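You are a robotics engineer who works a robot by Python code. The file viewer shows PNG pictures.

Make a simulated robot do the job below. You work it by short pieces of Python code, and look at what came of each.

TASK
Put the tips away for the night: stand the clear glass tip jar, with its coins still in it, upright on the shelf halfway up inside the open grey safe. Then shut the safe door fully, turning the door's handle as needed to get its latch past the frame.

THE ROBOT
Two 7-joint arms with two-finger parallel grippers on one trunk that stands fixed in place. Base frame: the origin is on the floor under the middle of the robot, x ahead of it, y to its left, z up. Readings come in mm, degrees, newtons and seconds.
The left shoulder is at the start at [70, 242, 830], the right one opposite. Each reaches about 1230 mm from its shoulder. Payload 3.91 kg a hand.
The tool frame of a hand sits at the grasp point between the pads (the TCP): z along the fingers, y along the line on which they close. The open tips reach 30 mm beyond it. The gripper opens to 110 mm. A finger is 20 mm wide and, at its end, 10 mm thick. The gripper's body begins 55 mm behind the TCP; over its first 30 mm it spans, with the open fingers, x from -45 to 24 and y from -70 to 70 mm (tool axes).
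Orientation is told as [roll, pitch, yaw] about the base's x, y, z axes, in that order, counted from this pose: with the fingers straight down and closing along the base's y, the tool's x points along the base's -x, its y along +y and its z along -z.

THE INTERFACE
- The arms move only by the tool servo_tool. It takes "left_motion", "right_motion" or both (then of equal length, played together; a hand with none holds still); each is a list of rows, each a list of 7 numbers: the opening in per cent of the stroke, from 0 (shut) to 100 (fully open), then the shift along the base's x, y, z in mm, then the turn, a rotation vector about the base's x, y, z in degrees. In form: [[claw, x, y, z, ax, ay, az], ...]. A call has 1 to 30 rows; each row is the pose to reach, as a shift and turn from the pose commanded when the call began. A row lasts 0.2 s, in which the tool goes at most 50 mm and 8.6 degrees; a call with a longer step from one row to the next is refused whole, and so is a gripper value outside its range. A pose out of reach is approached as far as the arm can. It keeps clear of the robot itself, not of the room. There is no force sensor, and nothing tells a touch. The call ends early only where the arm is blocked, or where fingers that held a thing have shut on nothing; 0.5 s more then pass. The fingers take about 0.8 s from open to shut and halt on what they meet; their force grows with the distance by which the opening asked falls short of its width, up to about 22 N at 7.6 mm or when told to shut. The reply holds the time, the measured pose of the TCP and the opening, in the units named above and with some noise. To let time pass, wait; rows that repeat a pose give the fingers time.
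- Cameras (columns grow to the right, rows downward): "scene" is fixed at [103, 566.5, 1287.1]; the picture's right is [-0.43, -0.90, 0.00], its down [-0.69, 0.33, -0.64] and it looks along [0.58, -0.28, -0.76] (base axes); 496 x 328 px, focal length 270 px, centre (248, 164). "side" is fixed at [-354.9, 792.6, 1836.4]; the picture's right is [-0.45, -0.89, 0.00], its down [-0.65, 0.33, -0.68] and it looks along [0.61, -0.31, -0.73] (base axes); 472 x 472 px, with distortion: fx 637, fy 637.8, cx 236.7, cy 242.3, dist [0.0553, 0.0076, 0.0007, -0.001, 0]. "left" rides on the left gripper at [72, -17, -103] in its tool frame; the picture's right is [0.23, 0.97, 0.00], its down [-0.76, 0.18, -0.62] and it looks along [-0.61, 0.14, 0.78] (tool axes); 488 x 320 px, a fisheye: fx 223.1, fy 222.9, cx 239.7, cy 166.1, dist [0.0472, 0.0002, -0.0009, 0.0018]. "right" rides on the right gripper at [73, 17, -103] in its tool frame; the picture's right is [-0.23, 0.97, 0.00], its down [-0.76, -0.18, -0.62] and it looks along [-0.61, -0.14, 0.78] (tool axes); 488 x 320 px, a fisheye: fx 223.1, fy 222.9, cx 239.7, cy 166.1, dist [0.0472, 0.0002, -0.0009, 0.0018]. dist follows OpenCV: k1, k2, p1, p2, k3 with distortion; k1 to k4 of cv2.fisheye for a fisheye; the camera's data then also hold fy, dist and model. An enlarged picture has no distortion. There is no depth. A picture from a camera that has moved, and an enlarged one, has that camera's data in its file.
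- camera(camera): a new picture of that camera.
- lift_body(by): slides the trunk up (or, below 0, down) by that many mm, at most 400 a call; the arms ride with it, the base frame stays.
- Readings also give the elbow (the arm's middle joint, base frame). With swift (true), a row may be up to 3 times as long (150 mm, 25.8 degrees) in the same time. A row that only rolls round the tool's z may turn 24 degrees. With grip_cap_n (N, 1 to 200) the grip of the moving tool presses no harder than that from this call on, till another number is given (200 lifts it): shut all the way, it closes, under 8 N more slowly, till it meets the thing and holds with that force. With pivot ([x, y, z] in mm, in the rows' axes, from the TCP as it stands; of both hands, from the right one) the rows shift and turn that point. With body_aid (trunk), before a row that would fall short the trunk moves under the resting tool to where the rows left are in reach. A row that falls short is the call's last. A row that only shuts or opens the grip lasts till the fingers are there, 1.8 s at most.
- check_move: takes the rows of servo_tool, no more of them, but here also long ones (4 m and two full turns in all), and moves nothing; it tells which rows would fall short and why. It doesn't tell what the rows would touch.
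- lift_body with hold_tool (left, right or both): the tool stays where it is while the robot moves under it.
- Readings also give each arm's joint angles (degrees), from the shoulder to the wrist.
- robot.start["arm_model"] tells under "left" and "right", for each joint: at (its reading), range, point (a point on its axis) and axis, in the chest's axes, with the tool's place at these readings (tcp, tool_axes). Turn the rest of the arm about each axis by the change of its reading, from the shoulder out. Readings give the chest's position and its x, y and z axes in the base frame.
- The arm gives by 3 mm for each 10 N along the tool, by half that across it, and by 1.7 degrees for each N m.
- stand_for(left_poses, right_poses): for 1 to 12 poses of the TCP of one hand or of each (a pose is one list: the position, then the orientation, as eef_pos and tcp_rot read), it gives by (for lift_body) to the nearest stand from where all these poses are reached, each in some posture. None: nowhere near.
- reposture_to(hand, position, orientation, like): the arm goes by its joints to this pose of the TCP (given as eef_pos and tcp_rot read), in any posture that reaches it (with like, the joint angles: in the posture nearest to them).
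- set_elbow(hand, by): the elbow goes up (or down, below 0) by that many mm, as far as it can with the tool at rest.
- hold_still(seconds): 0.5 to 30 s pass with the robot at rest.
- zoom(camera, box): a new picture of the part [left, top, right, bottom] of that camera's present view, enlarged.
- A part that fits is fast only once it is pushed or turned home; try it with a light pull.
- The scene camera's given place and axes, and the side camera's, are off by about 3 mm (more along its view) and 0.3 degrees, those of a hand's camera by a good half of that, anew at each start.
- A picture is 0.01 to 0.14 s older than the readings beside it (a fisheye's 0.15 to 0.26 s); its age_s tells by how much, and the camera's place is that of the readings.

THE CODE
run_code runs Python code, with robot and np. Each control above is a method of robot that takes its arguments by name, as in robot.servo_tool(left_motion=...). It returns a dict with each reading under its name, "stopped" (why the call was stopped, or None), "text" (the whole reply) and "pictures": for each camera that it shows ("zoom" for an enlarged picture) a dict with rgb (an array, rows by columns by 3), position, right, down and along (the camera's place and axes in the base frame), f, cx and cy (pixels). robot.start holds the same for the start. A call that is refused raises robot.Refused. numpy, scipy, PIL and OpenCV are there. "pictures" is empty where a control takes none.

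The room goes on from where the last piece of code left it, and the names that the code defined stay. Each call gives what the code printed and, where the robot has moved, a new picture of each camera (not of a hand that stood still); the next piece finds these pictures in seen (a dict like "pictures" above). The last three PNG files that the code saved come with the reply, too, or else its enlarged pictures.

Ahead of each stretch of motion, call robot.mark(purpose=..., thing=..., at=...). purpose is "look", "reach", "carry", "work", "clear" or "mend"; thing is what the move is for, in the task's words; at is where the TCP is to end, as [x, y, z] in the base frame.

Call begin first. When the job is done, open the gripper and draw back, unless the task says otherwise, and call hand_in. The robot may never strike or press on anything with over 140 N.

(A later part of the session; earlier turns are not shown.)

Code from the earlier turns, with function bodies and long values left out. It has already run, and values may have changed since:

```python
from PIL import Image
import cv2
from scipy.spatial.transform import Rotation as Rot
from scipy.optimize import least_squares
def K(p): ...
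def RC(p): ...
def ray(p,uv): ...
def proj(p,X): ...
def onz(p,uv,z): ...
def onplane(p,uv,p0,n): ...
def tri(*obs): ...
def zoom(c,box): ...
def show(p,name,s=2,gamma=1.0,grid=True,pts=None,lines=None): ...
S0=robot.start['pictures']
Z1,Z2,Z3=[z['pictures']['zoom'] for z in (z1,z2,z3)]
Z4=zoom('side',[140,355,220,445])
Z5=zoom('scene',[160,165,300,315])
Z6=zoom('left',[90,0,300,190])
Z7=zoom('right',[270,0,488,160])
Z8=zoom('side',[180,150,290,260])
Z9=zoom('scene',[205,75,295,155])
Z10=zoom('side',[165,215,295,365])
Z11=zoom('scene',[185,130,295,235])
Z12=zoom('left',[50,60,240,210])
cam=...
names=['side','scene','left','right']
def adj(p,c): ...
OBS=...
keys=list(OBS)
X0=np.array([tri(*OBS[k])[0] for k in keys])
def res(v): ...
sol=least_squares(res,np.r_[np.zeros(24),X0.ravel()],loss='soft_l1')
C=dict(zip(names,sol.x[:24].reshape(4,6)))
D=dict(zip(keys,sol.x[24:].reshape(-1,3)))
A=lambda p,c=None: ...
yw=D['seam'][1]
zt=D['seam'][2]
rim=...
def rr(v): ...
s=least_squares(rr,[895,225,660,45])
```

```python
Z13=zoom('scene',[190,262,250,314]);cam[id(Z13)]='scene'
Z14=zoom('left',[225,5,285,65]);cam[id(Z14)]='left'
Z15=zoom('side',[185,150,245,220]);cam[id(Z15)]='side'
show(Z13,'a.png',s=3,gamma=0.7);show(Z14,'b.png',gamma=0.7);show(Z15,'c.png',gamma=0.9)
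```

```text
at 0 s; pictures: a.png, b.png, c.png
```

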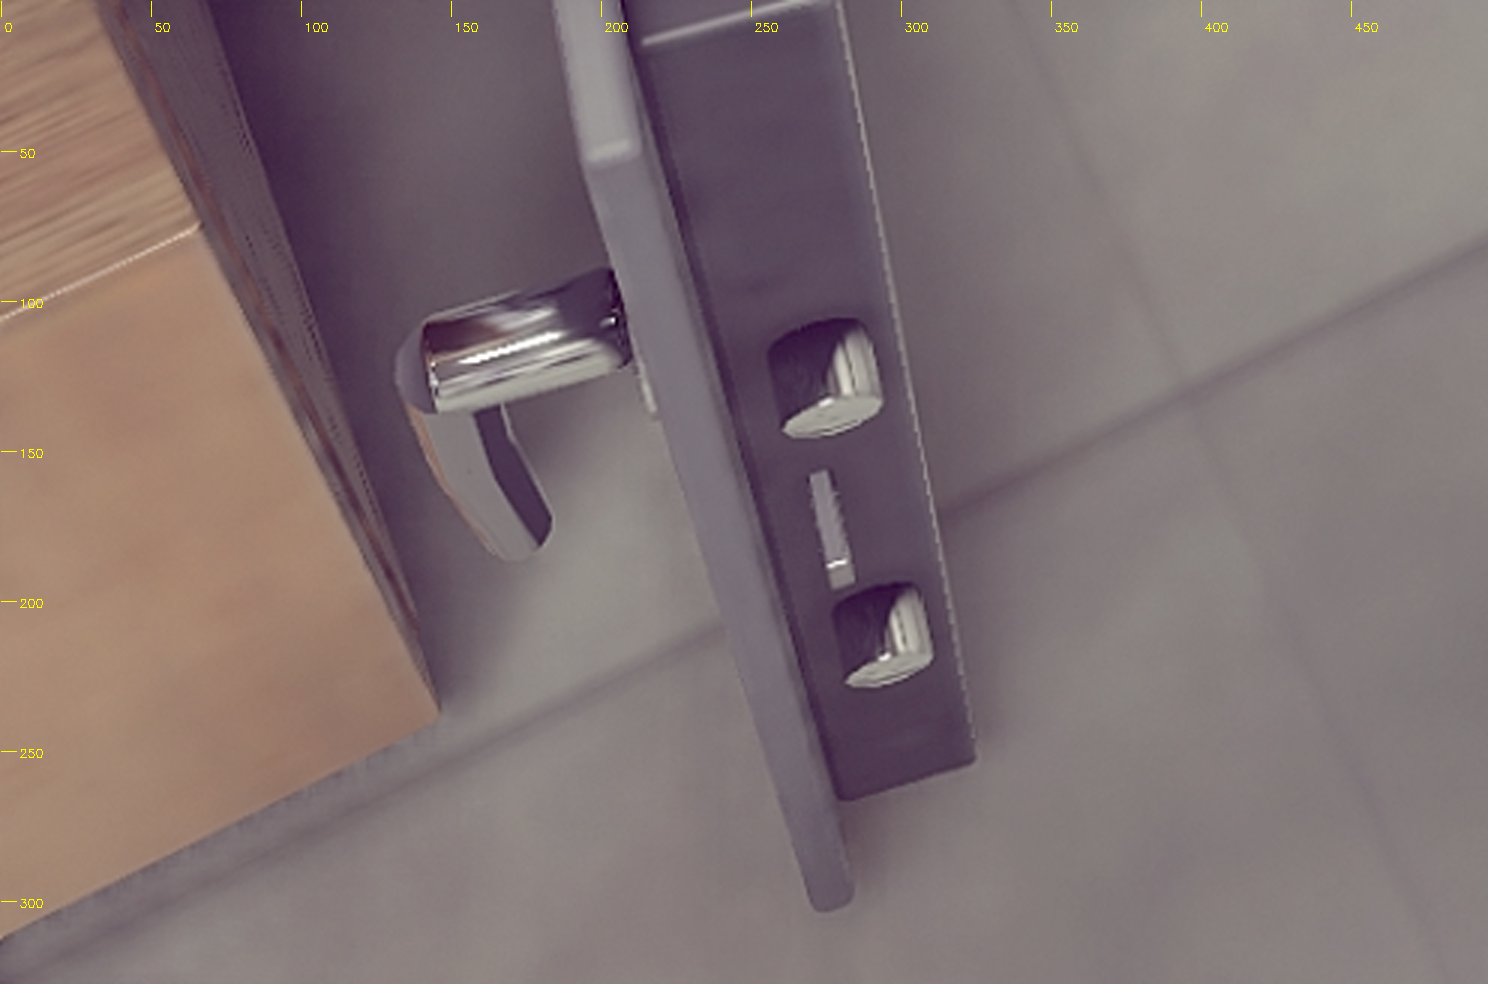

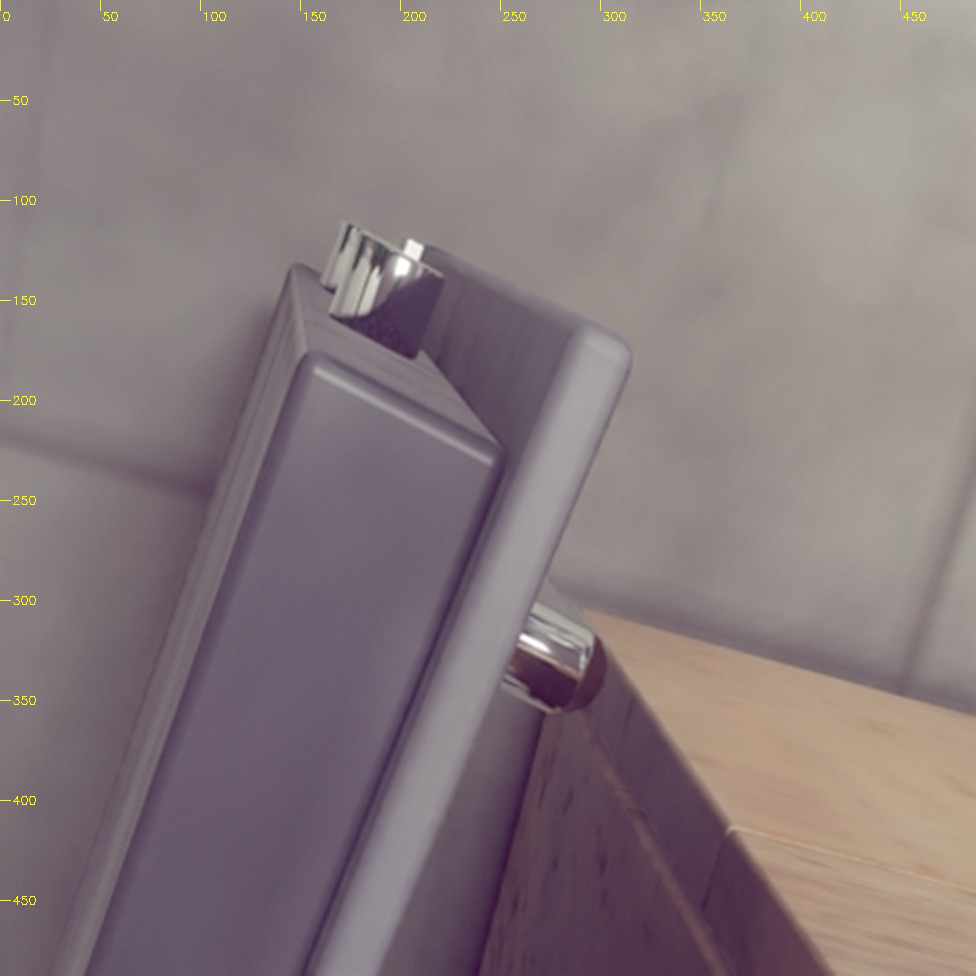

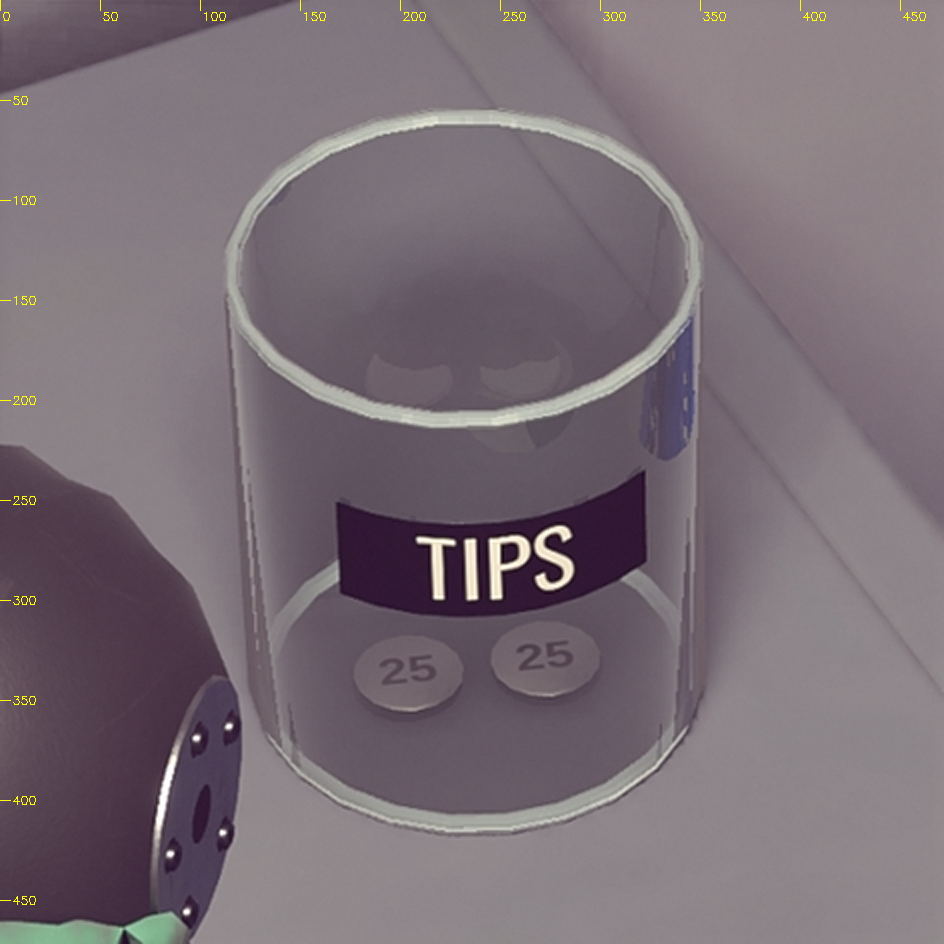

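```python
print('jar outer',onz(A(Z15),(112.5,131),667),onz(A(Z15),(352,131),667),np.linalg.norm(onz(A(Z15),(112.5,131),667)-onz(A(Z15),(352,131),667)))
print('hub end',tri((A(Z4),(182,366)),(A(Z13),(142,122)),(A(Z14),(290,335))))
u=np.array([387.2-706.3,506.9-450.2,0]);u/=np.linalg.norm(u);n=np.array([u[1],-u[0],0]);print('u',u*100,'n',n*100,np.degrees(np.arctan2(u[1],u[0])))
d3=D['d3'];face=d3+n*4
hub0=onplane(A(Z4),(261,345),face,n);print('rose',hub0,(hub0-d3)@u, onplane(A(Z4),(252,305),face,n),onplane(A(Z4),(269,385),face,n))
hub=tri((A(Z4),(182,366)),(A(Z13),(142,122)),(A(Z14),(290,335)))[0]
print('hub in door',(hub-d3)@u,(hub-face)@n)
for nm,p,uv in [('tip',Z13,(173,178)),('mid',Z13,(158,152)),('root',Z4,(261,345)),('end',Z4,(170,368))]:
    X=onplane(A(p),uv,hub,u);print(nm,X,(X-face)@n)
for nm,uv in [('latch top root',(272.5,157)),('door bottom',(302,260))]:
    X=onplane(A(Z13),uv,D['d1'],u);print(nm,X,(X-face)@n)
print('desk bottom corner',onz(A(Z13),(146.5,239),0),tri((A(Z13),(146.5,239)),(A(Z14),(292,305))))
print('desk drawer corner',tri((A(Z13),(67,75)),(A(Z14),(365,414)),(A(Z4),(108,283))))
print('desk top corner',tri((A(S0['left']),(313,92)),(A(S0['scene']),(128,255))))
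for z in (650,700,750): print(z,onz(A(S0['left']),(313,92),z),onz(A(S0['scene']),(123,75),z),onz(A(S0['side']),(55,145),z))
print('hinge',onplane(A(Z11),(106.5,181),[0,490,0],[0,1,0]),tri((A(Z11),(106.5,181)),(A(Z12),(433,293))))
AM=robot.start['arm_model']
def fk(h,q,cp=None,ca=None):
    m=AM[h];R=np.eye(3);t=np.zeros(3);pts=[]
    for i in range(7):
        p=np.array(m['point'][i]);a=np.array(m['axis'][i]);a=a/np.linalg.norm(a)
        pts.append(R@p+t)
        Ri=Rot.from_rotvec(a*np.radians(q[i]-m['at'][i])).as_matrix()
        t=t+R@(p-Ri@p);R=R@Ri
    pts.append(R@np.array(m['tcp'])+t);T=R@np.array(m['tool_axes']).T
    cp=np.array(robot.start['chest position']) if cp is None else np.array(cp)
    ca=np.array(robot.start['chest axes']).T if ca is None else np.array(ca).T
    return np.array(pts)@ca.T+cp,ca@T
print(fk('right',robot.start['right_joint angles']))
print([a for a in dir(robot) if not a.startswith('_')])
```

```text
jar outer [918.2 269.4 667. ] [873.1 180.6 667. ] 99.62585083743305
hub end (array([439.5, 584.7, 275. ]), array([0.5, 0.8, 0.4]))
u [-98.5  17.5   0. ] n [17.5 98.5  0. ] 169.9244302991212
rose [466.4 534.  205.5] -90.61059319088669 [482.8 531.1 218.7] [454.  536.2 184.8]
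hub in door -55.256486757081554 45.253565092546104
tip [438.7 580.  161.6] 40.49529271842632
mid [439.1 582.5 218.2] 42.95879643494023
root [432.4 544.7 273.1] 4.58017914616942
end [440.6 590.5 275.1] 51.158020197484966
latch top root [390.3 524.6 276.8] -22.594742229680406
door bottom [389.8 521.3  40.6] -25.86818401718635
desk bottom corner [458.  612.1   0. ] (array([448.3, 611.5,  35.6]), array([0.7, 0.7]))
desk drawer corner (array([449.8, 611.4, 364.1]), array([0.7, 0.7, 0.3]))
desk top corner (array([507.5, 725. , 495.2]), array([38.2, 38.2]))
650 [446.4 624.1 650. ] [1261.8  606.1  650. ] [1224.1  588.5  650. ]
700 [433.6 603.3 700. ] [1170.5  603.1  700. ] [1157.6  597.1  700. ]
750 [420.9 582.5 750. ] [1079.3  600.1  750. ] [1091.   605.7  750. ]
hinge [785.5 490.  354.2] (array([715.4, 497.1, 447.4]), array([1.4, 1.4]))
(array([[  70.8, -156.4,  830.5],
       [  70.8, -243. ,  830.4],
       [ 226.9, -287.1,  827.7],
       [ 600.4, -358.4,  838.6],
       [ 718.4, -263.9,  901.9],
       [ 904. ,  -20.9, 1049.5],
       [ 904.5,  -20.8,  994.4],
       [ 905.5,  -20.5,  859.4]]), array([[-1., -0.,  0.],
       [-0.,  1.,  0.],
       [-0.,  0., -1.]]))
['Refused', 'start']
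at 0 s; pictures: none, as the robot has not moved
```

```python
R0=Rot.from_matrix(np.diag([-1.,1,-1]))
def ori(r,p,y): return Rot.from_euler('xyz',[r,p,y],degrees=True)*R0
def rpy(R): return (R*R0.inv()).as_euler('xyz',degrees=True)
CMD={h:[np.array(robot.start[h+'_eef_pos'],float),ori(*robot.start[h+'_tcp_rot']),100.] for h in('left','right')}
def rows(h,path):
    p0,r0,_=CMD[h]
    return [[float(g)]+[float(v) for v in np.r_[np.array(p)-p0,np.degrees((R*r0.inv()).as_rotvec())]] for p,R,g in path]
def steps(h,path):
    P=[CMD[h]]+list(path)
    return max(np.linalg.norm(np.array(a[0])-b[0]) for a,b in zip(P[:-1],P[1:])),max(np.degrees((a[1]*b[1].inv()).magnitude()) for a,b in zip(P[:-1],P[1:]))
def report(r,hs):
    for h in hs:
        Rm=ori(*r[h+'_tcp_rot'])
        print(h,r[h+'_eef_pos'],r[h+'_tcp_rot'],'w',r[h+'_grip_width'],'err',np.array(r[h+'_eef_pos'])-CMD[h][0],np.degrees((Rm*CMD[h][1].inv()).as_rotvec()),'q',r[h+'_joint angles'],'elbow',r[h+'_elbow'])
    print('t',r['t'],'stopped',r['stopped'],'chest',r.get('chest position'))
def go(left=None,right=None,**kw):
    global last
    a={}
    if left is not None:a['left_motion']=rows('left',left)
    if right is not None:a['right_motion']=rows('right',right)
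    r=robot.servo_tool(**a,**kw);last=r
    for h,p in(('left',left),('right',right)):
        if p is not None: CMD[h]=[np.array(p[-1][0],float),p[-1][1],p[-1][2]]
    report(r,[h for h,p in(('left',left),('right',right)) if p is not None])
    if r['stopped']: print(r['text'])
    return r
def slerp(a,b,t): return Rot.from_rotvec((b*a.inv()).as_rotvec()*t)*a
def bez(P,t):
    P=[np.array(p,float) for p in P]
    while len(P)>1:P=[a*(1-t)+b*t for a,b in zip(P[:-1],P[1:])]
    return P[0]
def ease(t,k=0.6): return (1-k)*t+k*(3*t*t-2*t**3)
def curve(P,Ra,Rb,ga,gb,N,rspan=(0,1),k=0.6):
    tt=np.linspace(0,1,300);pts=np.array([bez(P,t) for t in tt]);s=np.r_[0,np.cumsum(np.linalg.norm(np.diff(pts,axis=0),axis=1))];s/=max(s[-1],1e-9)
    out=[]
    for i in range(1,N+1):
        e=ease(i/N,k);t=np.interp(e,s,tt);w=float(np.clip((e-rspan[0])/(rspan[1]-rspan[0]),0,1))
        out.append((bez(P,t),slerp(Ra,Rb,w),ga+(gb-ga)*w))
    return out
def boxpts(x,y,z,n=4): return np.array([[a,b,c] for a in np.linspace(*x,n) for b in np.linspace(*y,n) for c in np.linspace(*z,n)])
def handpts(h,g):
    w=g*0.55;s=1 if h=='right' else -1
    cp=np.array([73,17*s,-103.]);cr=np.array([-0.23*s,.97,0]);cd=np.array([-.76,-.18*s,-.62]);cl=np.array([-.61,-.14*s,.78])
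    camb=cp+boxpts((-22,22),(-22,22),(-28,2),3)@np.array([cr,cd,cl])
    sp=np.random.RandomState(0).randn(150,3);sp=sp/np.linalg.norm(sp,axis=1)[:,None]*47+[0,0,-195]
    return dict(fing=np.r_[boxpts((-10,10),(w,w+14),(-55,30)),boxpts((-10,10),(-w-14,-w),(-55,30))],body=np.r_[boxpts((-45,24),(-70,70),(-85,-55),9),boxpts((-45,35),(-60,60),(-140,-85),5)],cam=camb,wrist=sp)
def dbox(P,lo,hi):
    q=np.maximum(np.array(lo)-P,P-np.array(hi));return np.linalg.norm(np.maximum(q,0),axis=1)+np.minimum(q.max(1),0)
JAR=np.array([895.3,225.6,546.5])
def djar(P,J):
    q=np.stack([np.linalg.norm(P[:,:2]-J[:2],axis=1)-50,np.abs(P[:,2]-J[2]-61)-61],1);return np.linalg.norm(np.maximum(q,0),axis=1)+np.minimum(q.max(1),0)
ENV=dict(top=([732,111,510],[1128,529,547]),rwall=([732,111,0],[1128,143,547]),lwall=([732,497,0],[1128,529,547]),shelf=([798,135,280],[1110,504,288]),desk=([430,598,0],[1160,1500,715]),basket=([740,-480,0],[1140,100,300]),floor=([-2000,-2000,-100],[2000,2000,0]))
def clear(h,path,J=None,extra=None,lim=60):
    out={}
    for i,(p,R,g) in enumerate(path):
        for k,P in handpts(h,g).items():
            W=R.apply(P)+p
            ds={e:dbox(W,*b).min() for e,b in ENV.items()}
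            if J is not None: ds['jar']=djar(W,J).min()
            if extra: ds.update({e:f(W,i).min() for e,f in extra.items()})
            for e,d in ds.items():
                if d<out.get((k,e),(lim,))[0]: out[(k,e)]=(round(float(d),1),i)
    return out
RG=ori(0,-70,20);zt_=RG.apply([0,0,1])
G=JAR+[0,0,80]-12*zt_;PRE=G-80*zt_
p1=curve([CMD['right'][0],[830,50,800],PRE-70*zt_,PRE],CMD['right'][1],RG,100,100,13,rspan=(0,0.93),k=0.4)
p2=curve([PRE,G],RG,RG,100,100,5)
print(G,PRE,steps('right',p1),clear('right',p1+p2,JAR))
PLACE=np.array([890,310,287.5]);GP=G-JAR+PLACE
test=p1+p2+[(G+[0,0,30],RG,90),(np.array([640,230,660]),RG,90),(np.array([640,260,400]),RG,90),(GP+[0,0,20],RG,90),(GP,RG,90)]
print(robot.check_move(right_motion=rows('right',test))['text'])
print(clear('right',test[-2:]))
```

```text
[884.7 221.7 630.6] [814.1 196.  658. ] (np.float64(30.304527991506752), np.float64(7.198415702100952)) {('fing', 'jar'): (5.1, 16), ('cam', 'top'): (16.5, 17), ('cam', 'rwall'): (35.9, 16), ('body', 'jar'): (6.4, 17)}
every row is in reach
{('body', 'top'): (28.2, 0), ('body', 'rwall'): (57.7, 1), ('cam', 'shelf'): (36.5, 1), ('wrist', 'top'): (10.4, 0), ('wrist', 'rwall'): (58.8, 0)}
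at 0 s; pictures: scene, side
```

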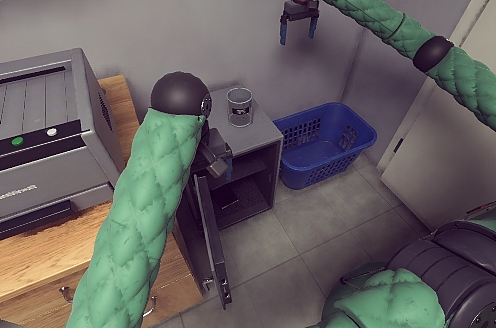

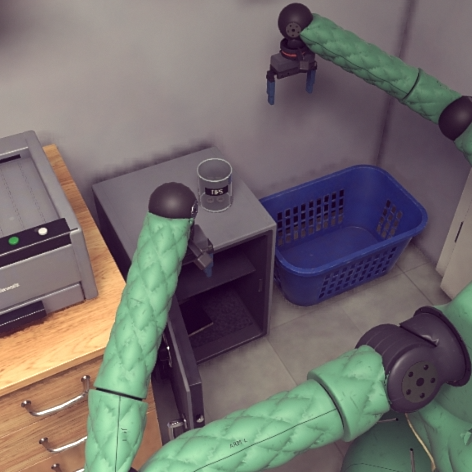

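```python
robot.mark(purpose='reach',thing='clear glass tip jar',at=G.tolist())
r=go(right=p1)
def circ(c,r,z): return [[c[0]+r*np.cos(a),c[1]+r*np.sin(a),z] for a in np.linspace(0,2*np.pi,25)]
PR=robot.camera(camera='right')['pictures']['right']
show(PR,'a.png',s=3,gamma=0.7,lines=[circ(JAR,50,546.5),circ(JAR,50,667)])
z=A(zoom('side',[185,130,345,290]),'side');show(z,'b.png',gamma=0.7)
```

```text
right [811.9, 193.7, 659.4] [-0.1, -69.7, 20.3] w 110.1 err [-2.2 -2.3  1.4] [-0.1  0.3  0.2] q [75.1, 17.2, -84.6, 105.7, 9.6, -70.2, 77.2] elbow [579.3, -368.9, 697.1]
t 3.9 stopped None chest [6.5, 2.4, 828.9]
at 4 s; pictures: scene, right, side, a.png, b.png
```

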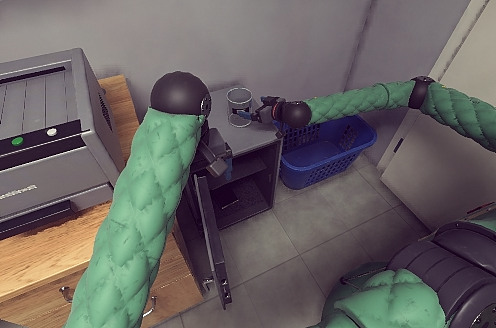

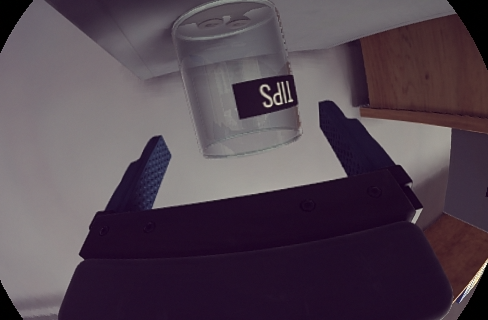

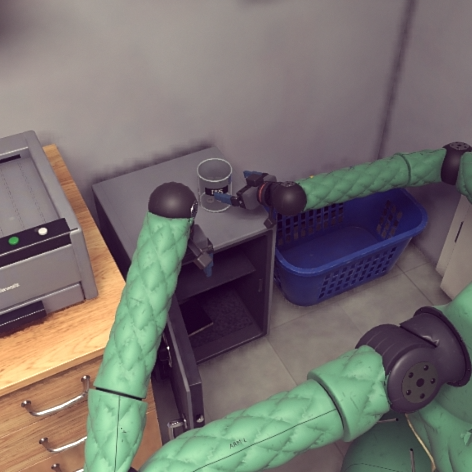

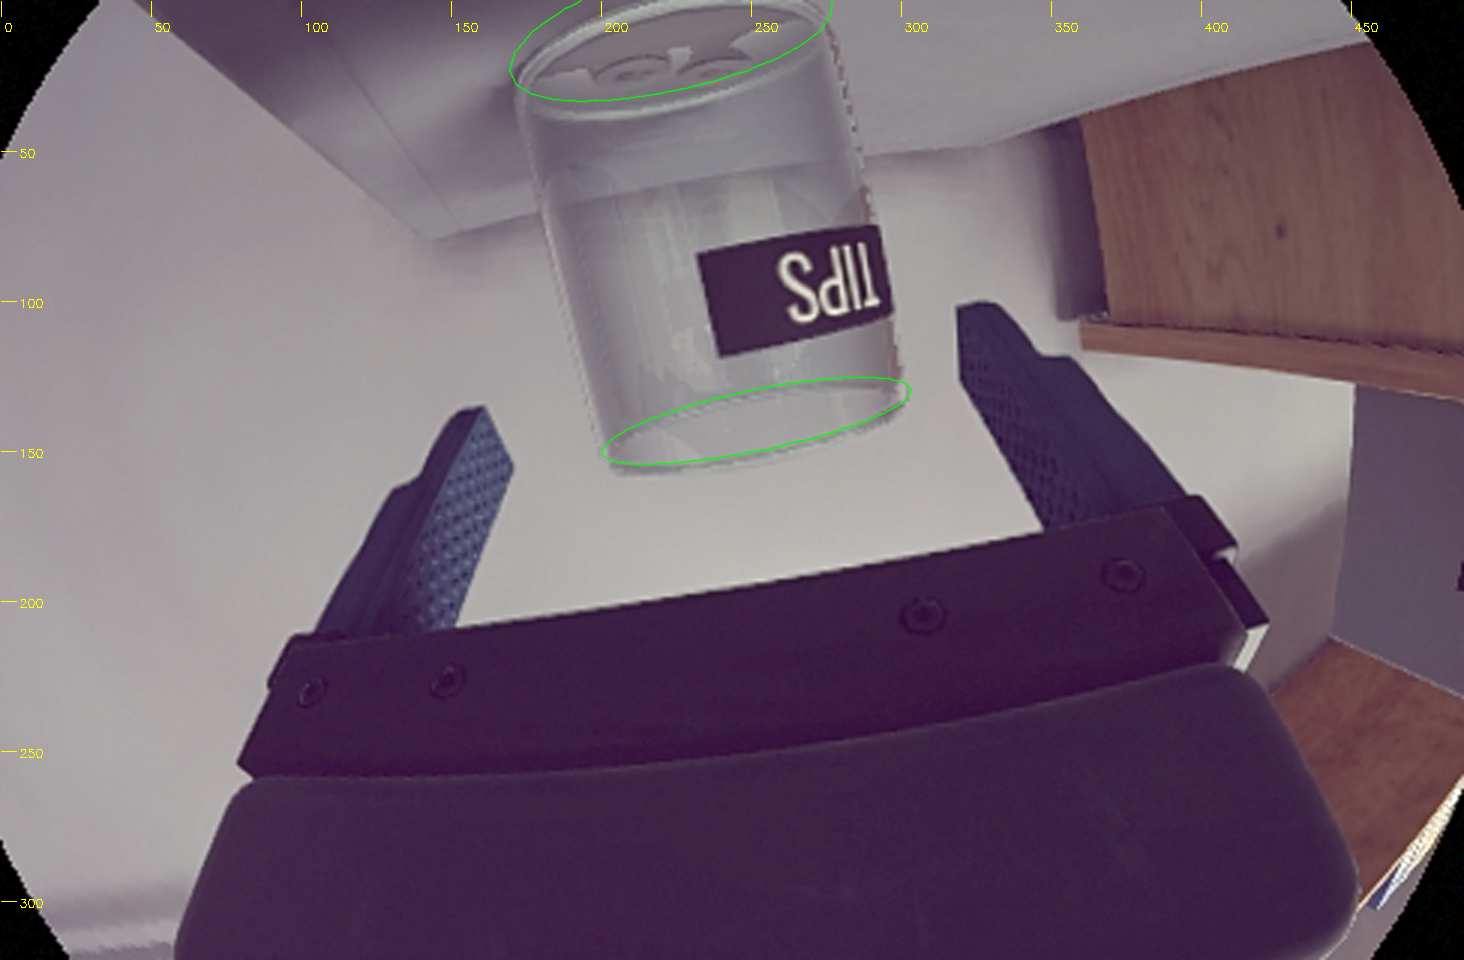

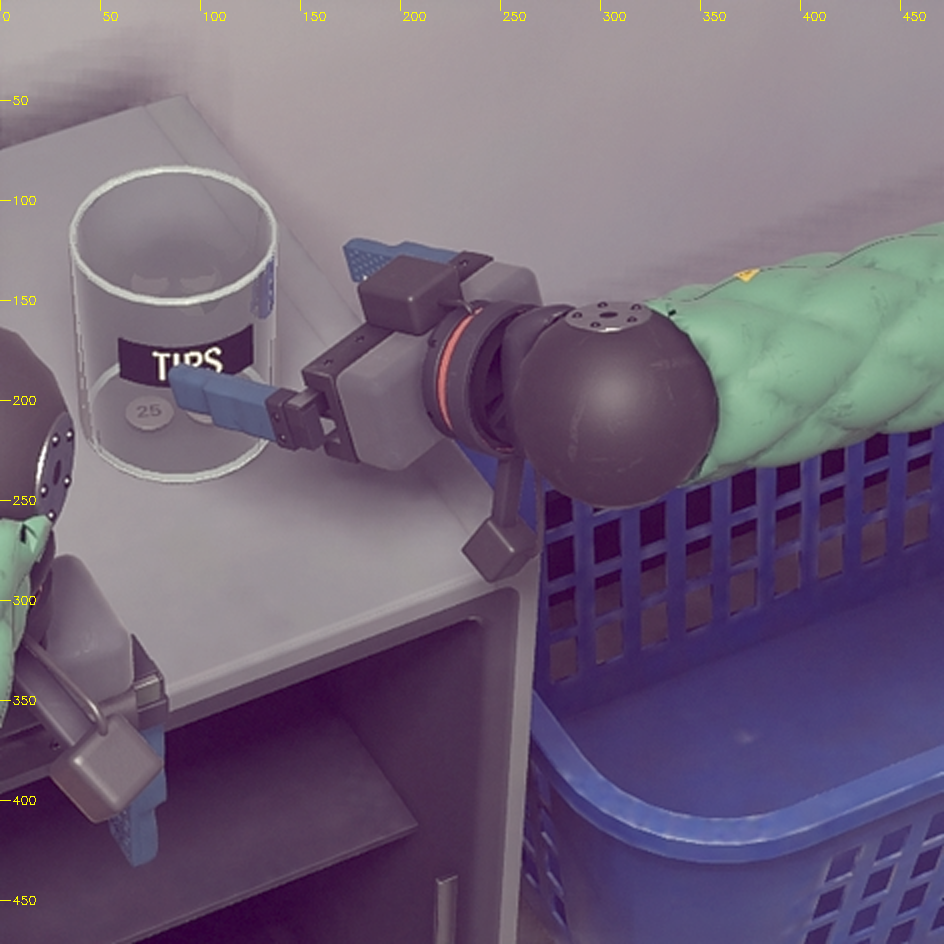

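```python
rc=robot.camera(camera='right');print(rc['text'])
Pm=np.array(r['right_eef_pos']);Rm=ori(*r['right_tcp_rot'])
for uv in [(161.3,135.2),(170.8,155.6),(318.6,101.4),(319.8,126.3)]:
    X=onplane(PR,uv,Pm+Rm.apply([0,0,30]),Rm.apply([0,0,1]));print(Rm.inv().apply(X-Pm))
# silhouette
sil=[(179,60),(190,105),(200,145),(284,42),(298,115)]
def rs(v):
    o=[]
    for uv in sil:
        c,d=ray(PR,uv);d=d[:2]/np.linalg.norm(d[:2]);w=v-c[:2];o.append(abs(w[0]*d[1]-w[1]*d[0])-49.6)
    return o
s=least_squares(rs,JAR[:2]);print(s.x,s.fun,Rm.inv().apply(np.r_[s.x,626.5]-Pm),Rm.inv().apply(JAR+[0,0,80]-Pm))
```

```text
taken
[  9.5 -56.   30. ]
[ -8.8 -56.3  30. ]
[10.2 53.7 30. ]
[-8.6 53.8 30. ]
[902.4 227. ] [ 0.1 -0.2  0.   0.  -0. ] [ -2.6  -0.  101.8] [-0.1  1.2 95.2]
at 4 s; pictures: none, as the robot has not moved
```

```python
CMD['right'][0]=Pm.copy()
p2=curve([Pm,PRE+20*zt_,G],RG,RG,100,100,5)
r=go(right=p2+[(G,RG,100),(G,RG,72)])
PR=robot.camera(camera='right')['pictures']['right']
show(PR,'a.png',s=2,gamma=0.7,lines=[circ(JAR,50,546.5),circ(JAR,50,667)])
z=A(zoom('side',[185,145,285,245]),'side');show(z,'b.png',gamma=0.7,lines=[circ(JAR,50,546.5),circ(JAR,50,667)])
```

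```text
right [885.4, 223.1, 629.0] [0.9, -70.0, 19.6] w 99.0 err [ 0.7  1.4 -1.6] [0.3 0.1 0.4] q [74.6, 12.9, -85.0, 93.3, 8.7, -61.9, 76.6] elbow [586.6, -326.4, 689.7]
t 5.9 stopped None chest [6.9, 2.6, 828.4]
at 6 s; pictures: scene, right, side, a.png, b.png
```

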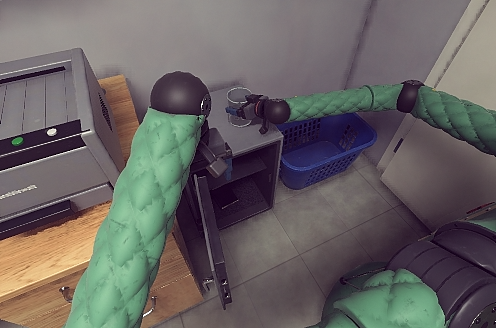

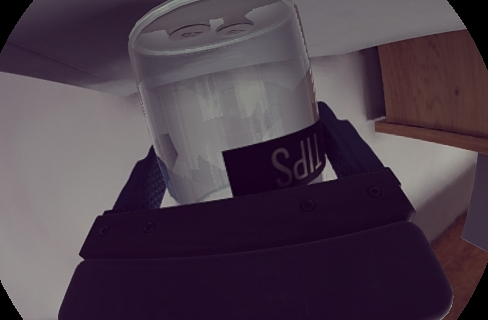

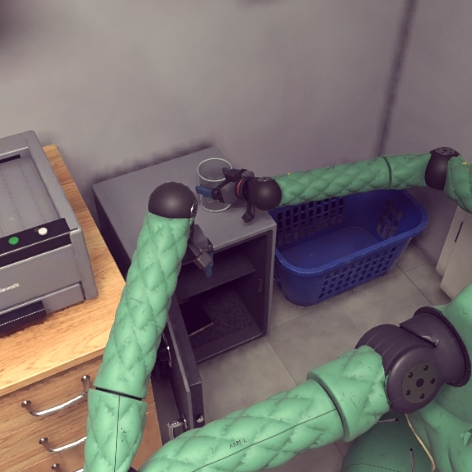

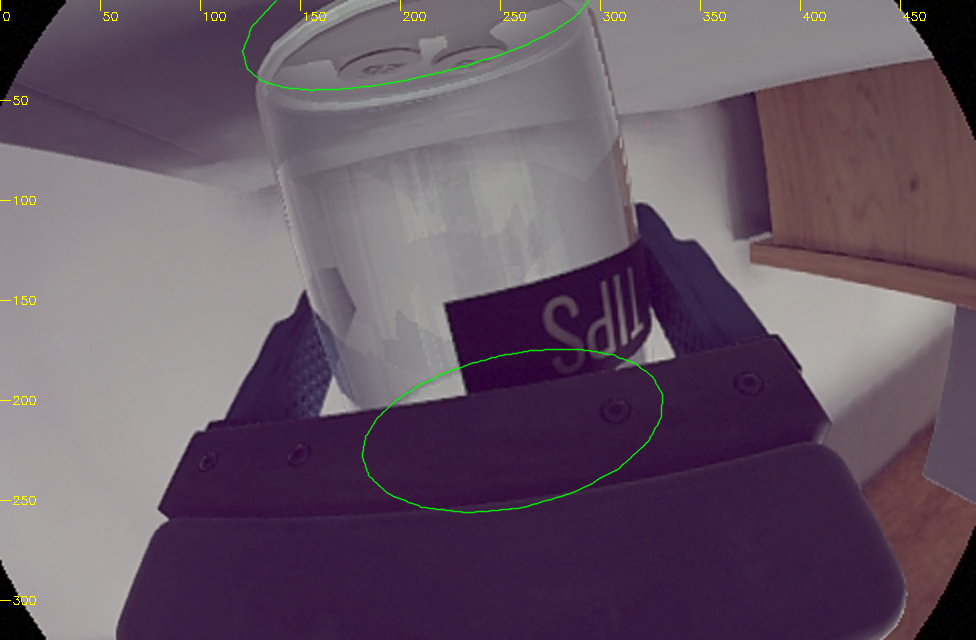

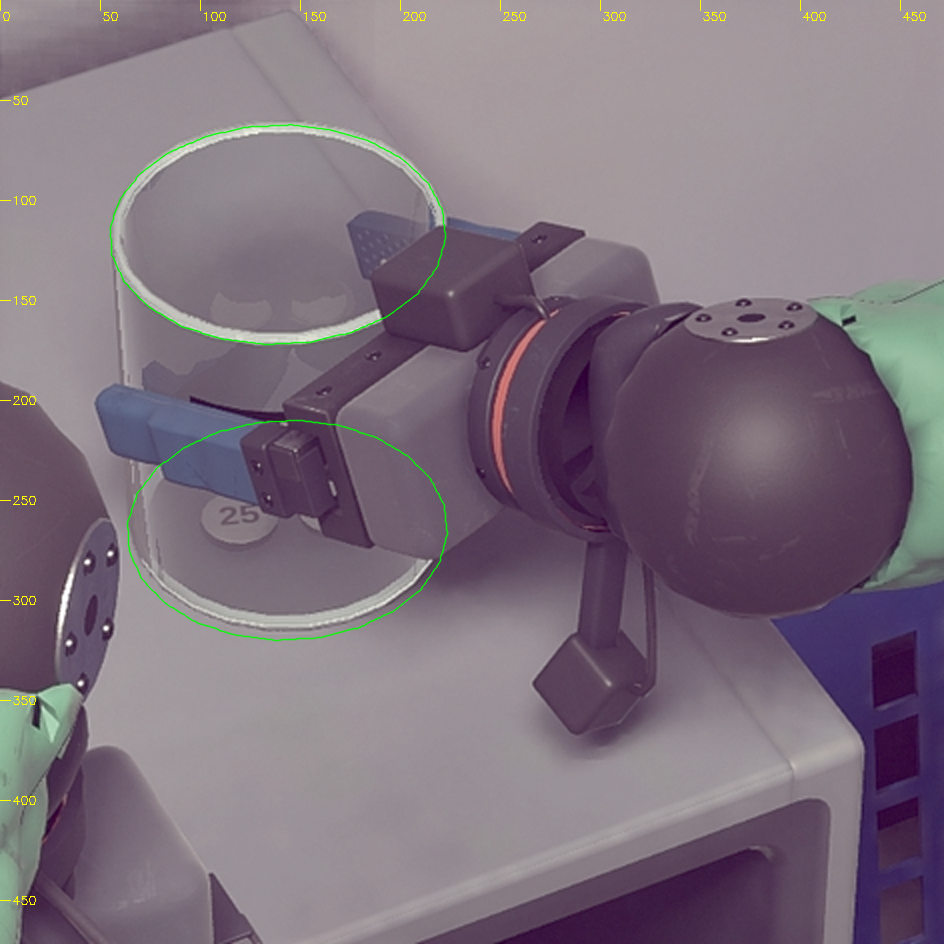

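```python
from scipy.interpolate import BSpline
def spline(P,Ra,Rb,ga,gb,N,rspan=(0,1),gspan=None,k=0.7,deg=2):
    P=np.array(P,float);n=len(P);deg=min(deg,n-1)
    kn=np.r_[np.zeros(deg),np.linspace(0,1,n-deg+1),np.ones(deg)];B=BSpline(kn,P,deg)
    tt=np.linspace(0,1,600);pts=B(tt);s=np.r_[0,np.cumsum(np.linalg.norm(np.diff(pts,axis=0),axis=1))];s/=s[-1]
    out=[];gspan=gspan or rspan
    for i in range(1,N+1):
        e=ease(i/N,k);w=float(np.clip((e-rspan[0])/(rspan[1]-rspan[0]),0,1));wg=float(np.clip((e-gspan[0])/(gspan[1]-gspan[0]),0,1))
        out.append((B(np.interp(e,s,tt)),slerp(Ra,Rb,w),ga+(gb-ga)*wg))
    return out
OFF=G-JAR;PRgrasp=PR
Jp=np.array([JAR,JAR+[0,0,30],[840,232,580],[720,255,585],[640,272,570],[640,292,420],[640,300,310],[690,305,306]])
p3=spline(Jp+OFF,RG,RG,72,72,24,k=0.85)
def jarpts(J): return np.array([q for z in np.linspace(0,121,9) for q in circ(J,50,J[2]+z)])
for i,(p,_,_) in enumerate(p3): print(i,p-OFF,round(min(dbox(jarpts(p-OFF),*b).min() for b in ENV.values()),1))
print(steps('right',p3),clear('right',p3))
cm=robot.check_move(right_motion=rows('right',p3))['text'];print(cm)
if cm.startswith('every'):
    robot.mark(purpose='carry',thing='clear glass tip jar',at=(np.array([875,310,287.5])+OFF).tolist())
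    r=go(right=p3)
    PR=robot.camera(camera='right')['pictures']['right']
    shelfL=[[798.7,135.5,287.7],[798.7,504,287.7],[1104,504,287.7],[1104,135.5,287.7],[798.7,135.5,287.7]]
    show(PR,'a.png',s=3,gamma=0.55,lines=[shelfL])
    z=A(zoom('scene',[185,120,335,250]),'scene');show(z,'b.png',gamma=0.7)
```

```text
0 [895.  225.6 552.4] 5.4
1 [892.6 225.9 562.5] 15.5
2 [883.6 227.  573.6] 26.6
3 [866.3 229.  578.3] 31.3
4 [844.9 232.  579.5] 32.5
5 [820.9 236.  580.7] 33.7
6 [794.4 240.8 581.9] 34.9
7 [765.9 246.2 583. ] 36.0
8 [735.8 252.1 582.9] 35.9
9 [704.7 258.4 581. ] 34.0
10 [673.2 265.  575.6] 30.0
11 [650.3 272.2 553.8] 32.4
12 [641.6 278.  522.6] 40.4
13 [640.  282.6 490.3] 42.0
14 [640.  286.6 458.6] 42.0
15 [640.  290.2 428.2] 42.0
16 [640.  293.1 399.4] 42.0
17 [640.  295.4 372.5] 45.1
18 [641.4 297.3 348.2] 57.6
19 [648.6 299.5 328.1] 69.4
20 [661.  301.6 315.1] 76.8
21 [674.1 303.3 309. ] 76.9
22 [684.2 304.4 306.7] 66.5
23 [690. 305. 306.] 60.7
(np.float64(32.9702693003383), np.float64(0.0)) {('cam', 'top'): (22.4, 0), ('cam', 'rwall'): (40.1, 0), ('fing', 'top'): (54.6, 15)}
every row is in reach
right [681.1, 301.5, 390.5] [-0.1, -70.1, 20.4] w 99.0 err [1.7 0.4 0.4] [ 0.  -0.1  0.3] q [60.5, 4.9, -101.3, 96.5, -13.4, -74.6, 94.3] elbow [538.8, -252.7, 558.0]
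t 11.1 stopped None chest [5.6, 4.0, 829.3]
at 11 s; pictures: scene, right, side, a.png, b.png
```

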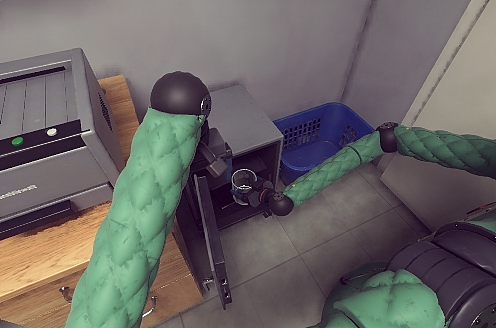

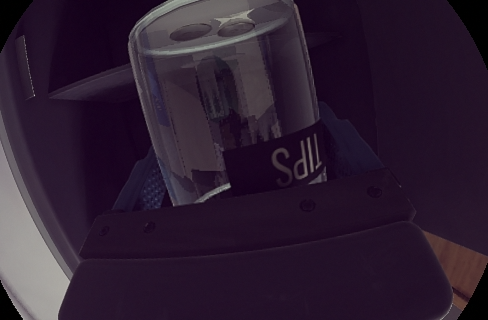

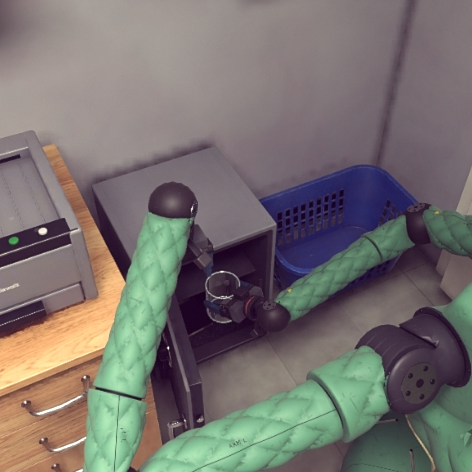

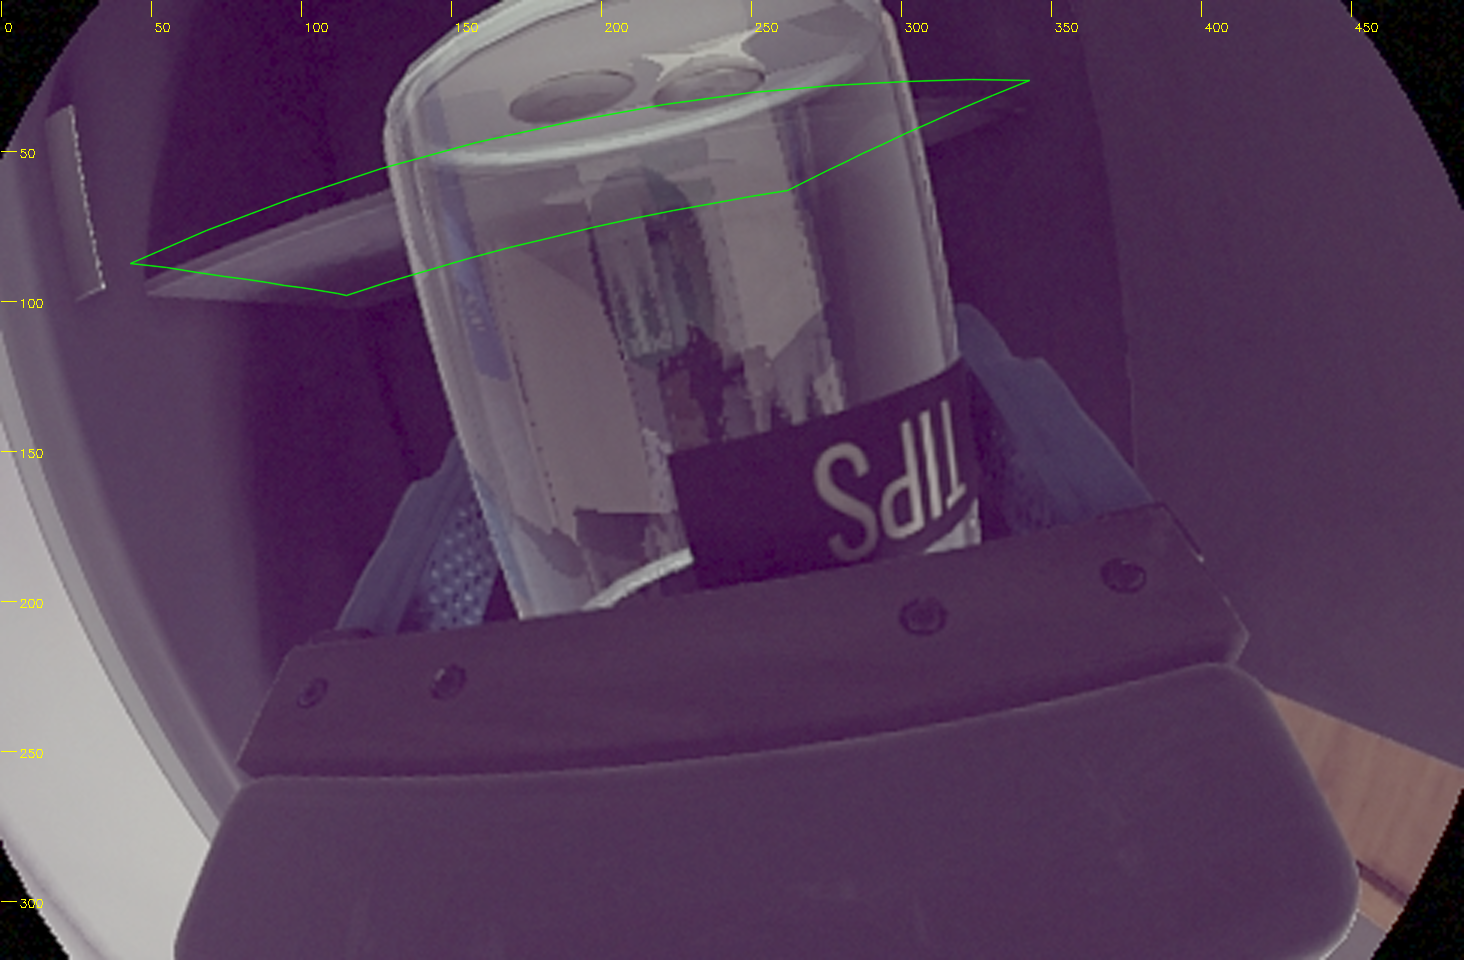

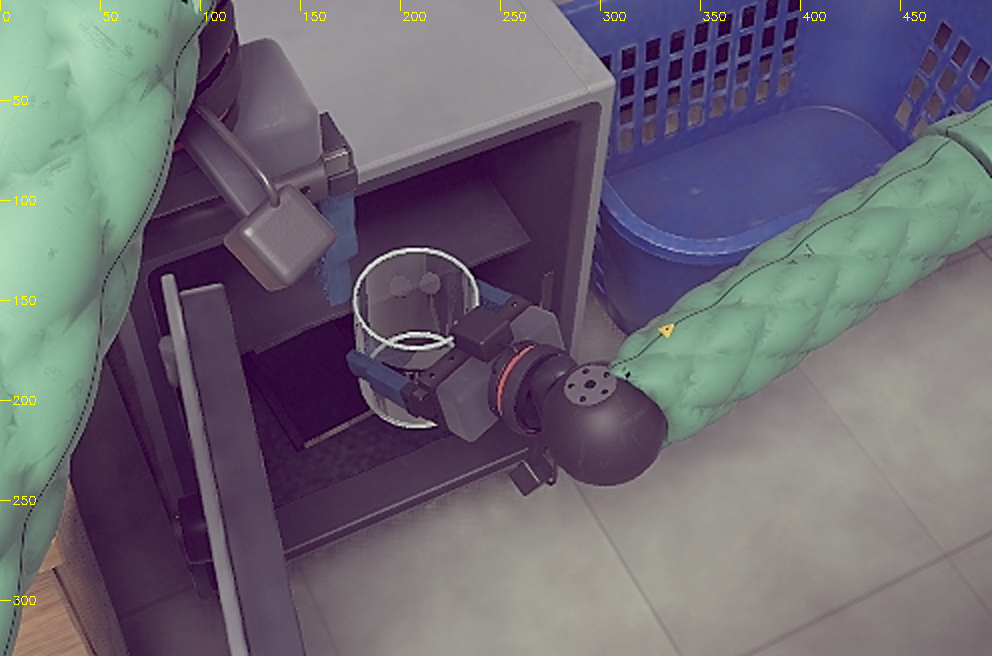

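```python
Y1=zoom('right',[10,20,140,130]);Y2=zoom('right',[280,0,380,80])
def stretch(p):
    q=dict(p);im=cv2.GaussianBlur(p['rgb'].astype(np.float32),(0,0),1.0);lo,hi=np.percentile(im,[0.5,90]);q['rgb']=np.clip((im-lo)/(hi-lo)*230,0,255).astype(np.uint8);return q
print(tri((A(Z10),(317,173)),(A(Z11),(332,117.5)),(PR,(49,97.5))))
print('strike',tri((A(Z10),(333,201)),(A(Z11),(342.5,138)),(PR,(30,98))),tri((A(Z10),(332,240)),(A(Z11),(341,162)),(PR,(20,37))))
show(stretch(Y1),'a.png',gamma=0.7);show(stretch(Y2),'b.png',gamma=0.7)
Image.fromarray(cv2.resize(np.concatenate([PRgrasp['rgb'][:220,100:360],PR['rgb'][:220,100:360]],1),None,fx=3,fy=3)).save('c.png')
```

```text
(array([787.9, 143.4, 303.5]), array([1.4, 1.1, 2.5]))
strike (array([745.5, 148.4, 306.7]), array([1.6, 1.1, 2.4])) (array([742.3, 149.9, 250.9]), array([1.9, 1.8, 3.7]))
at 11 s; pictures: a.png, b.png, c.png
```

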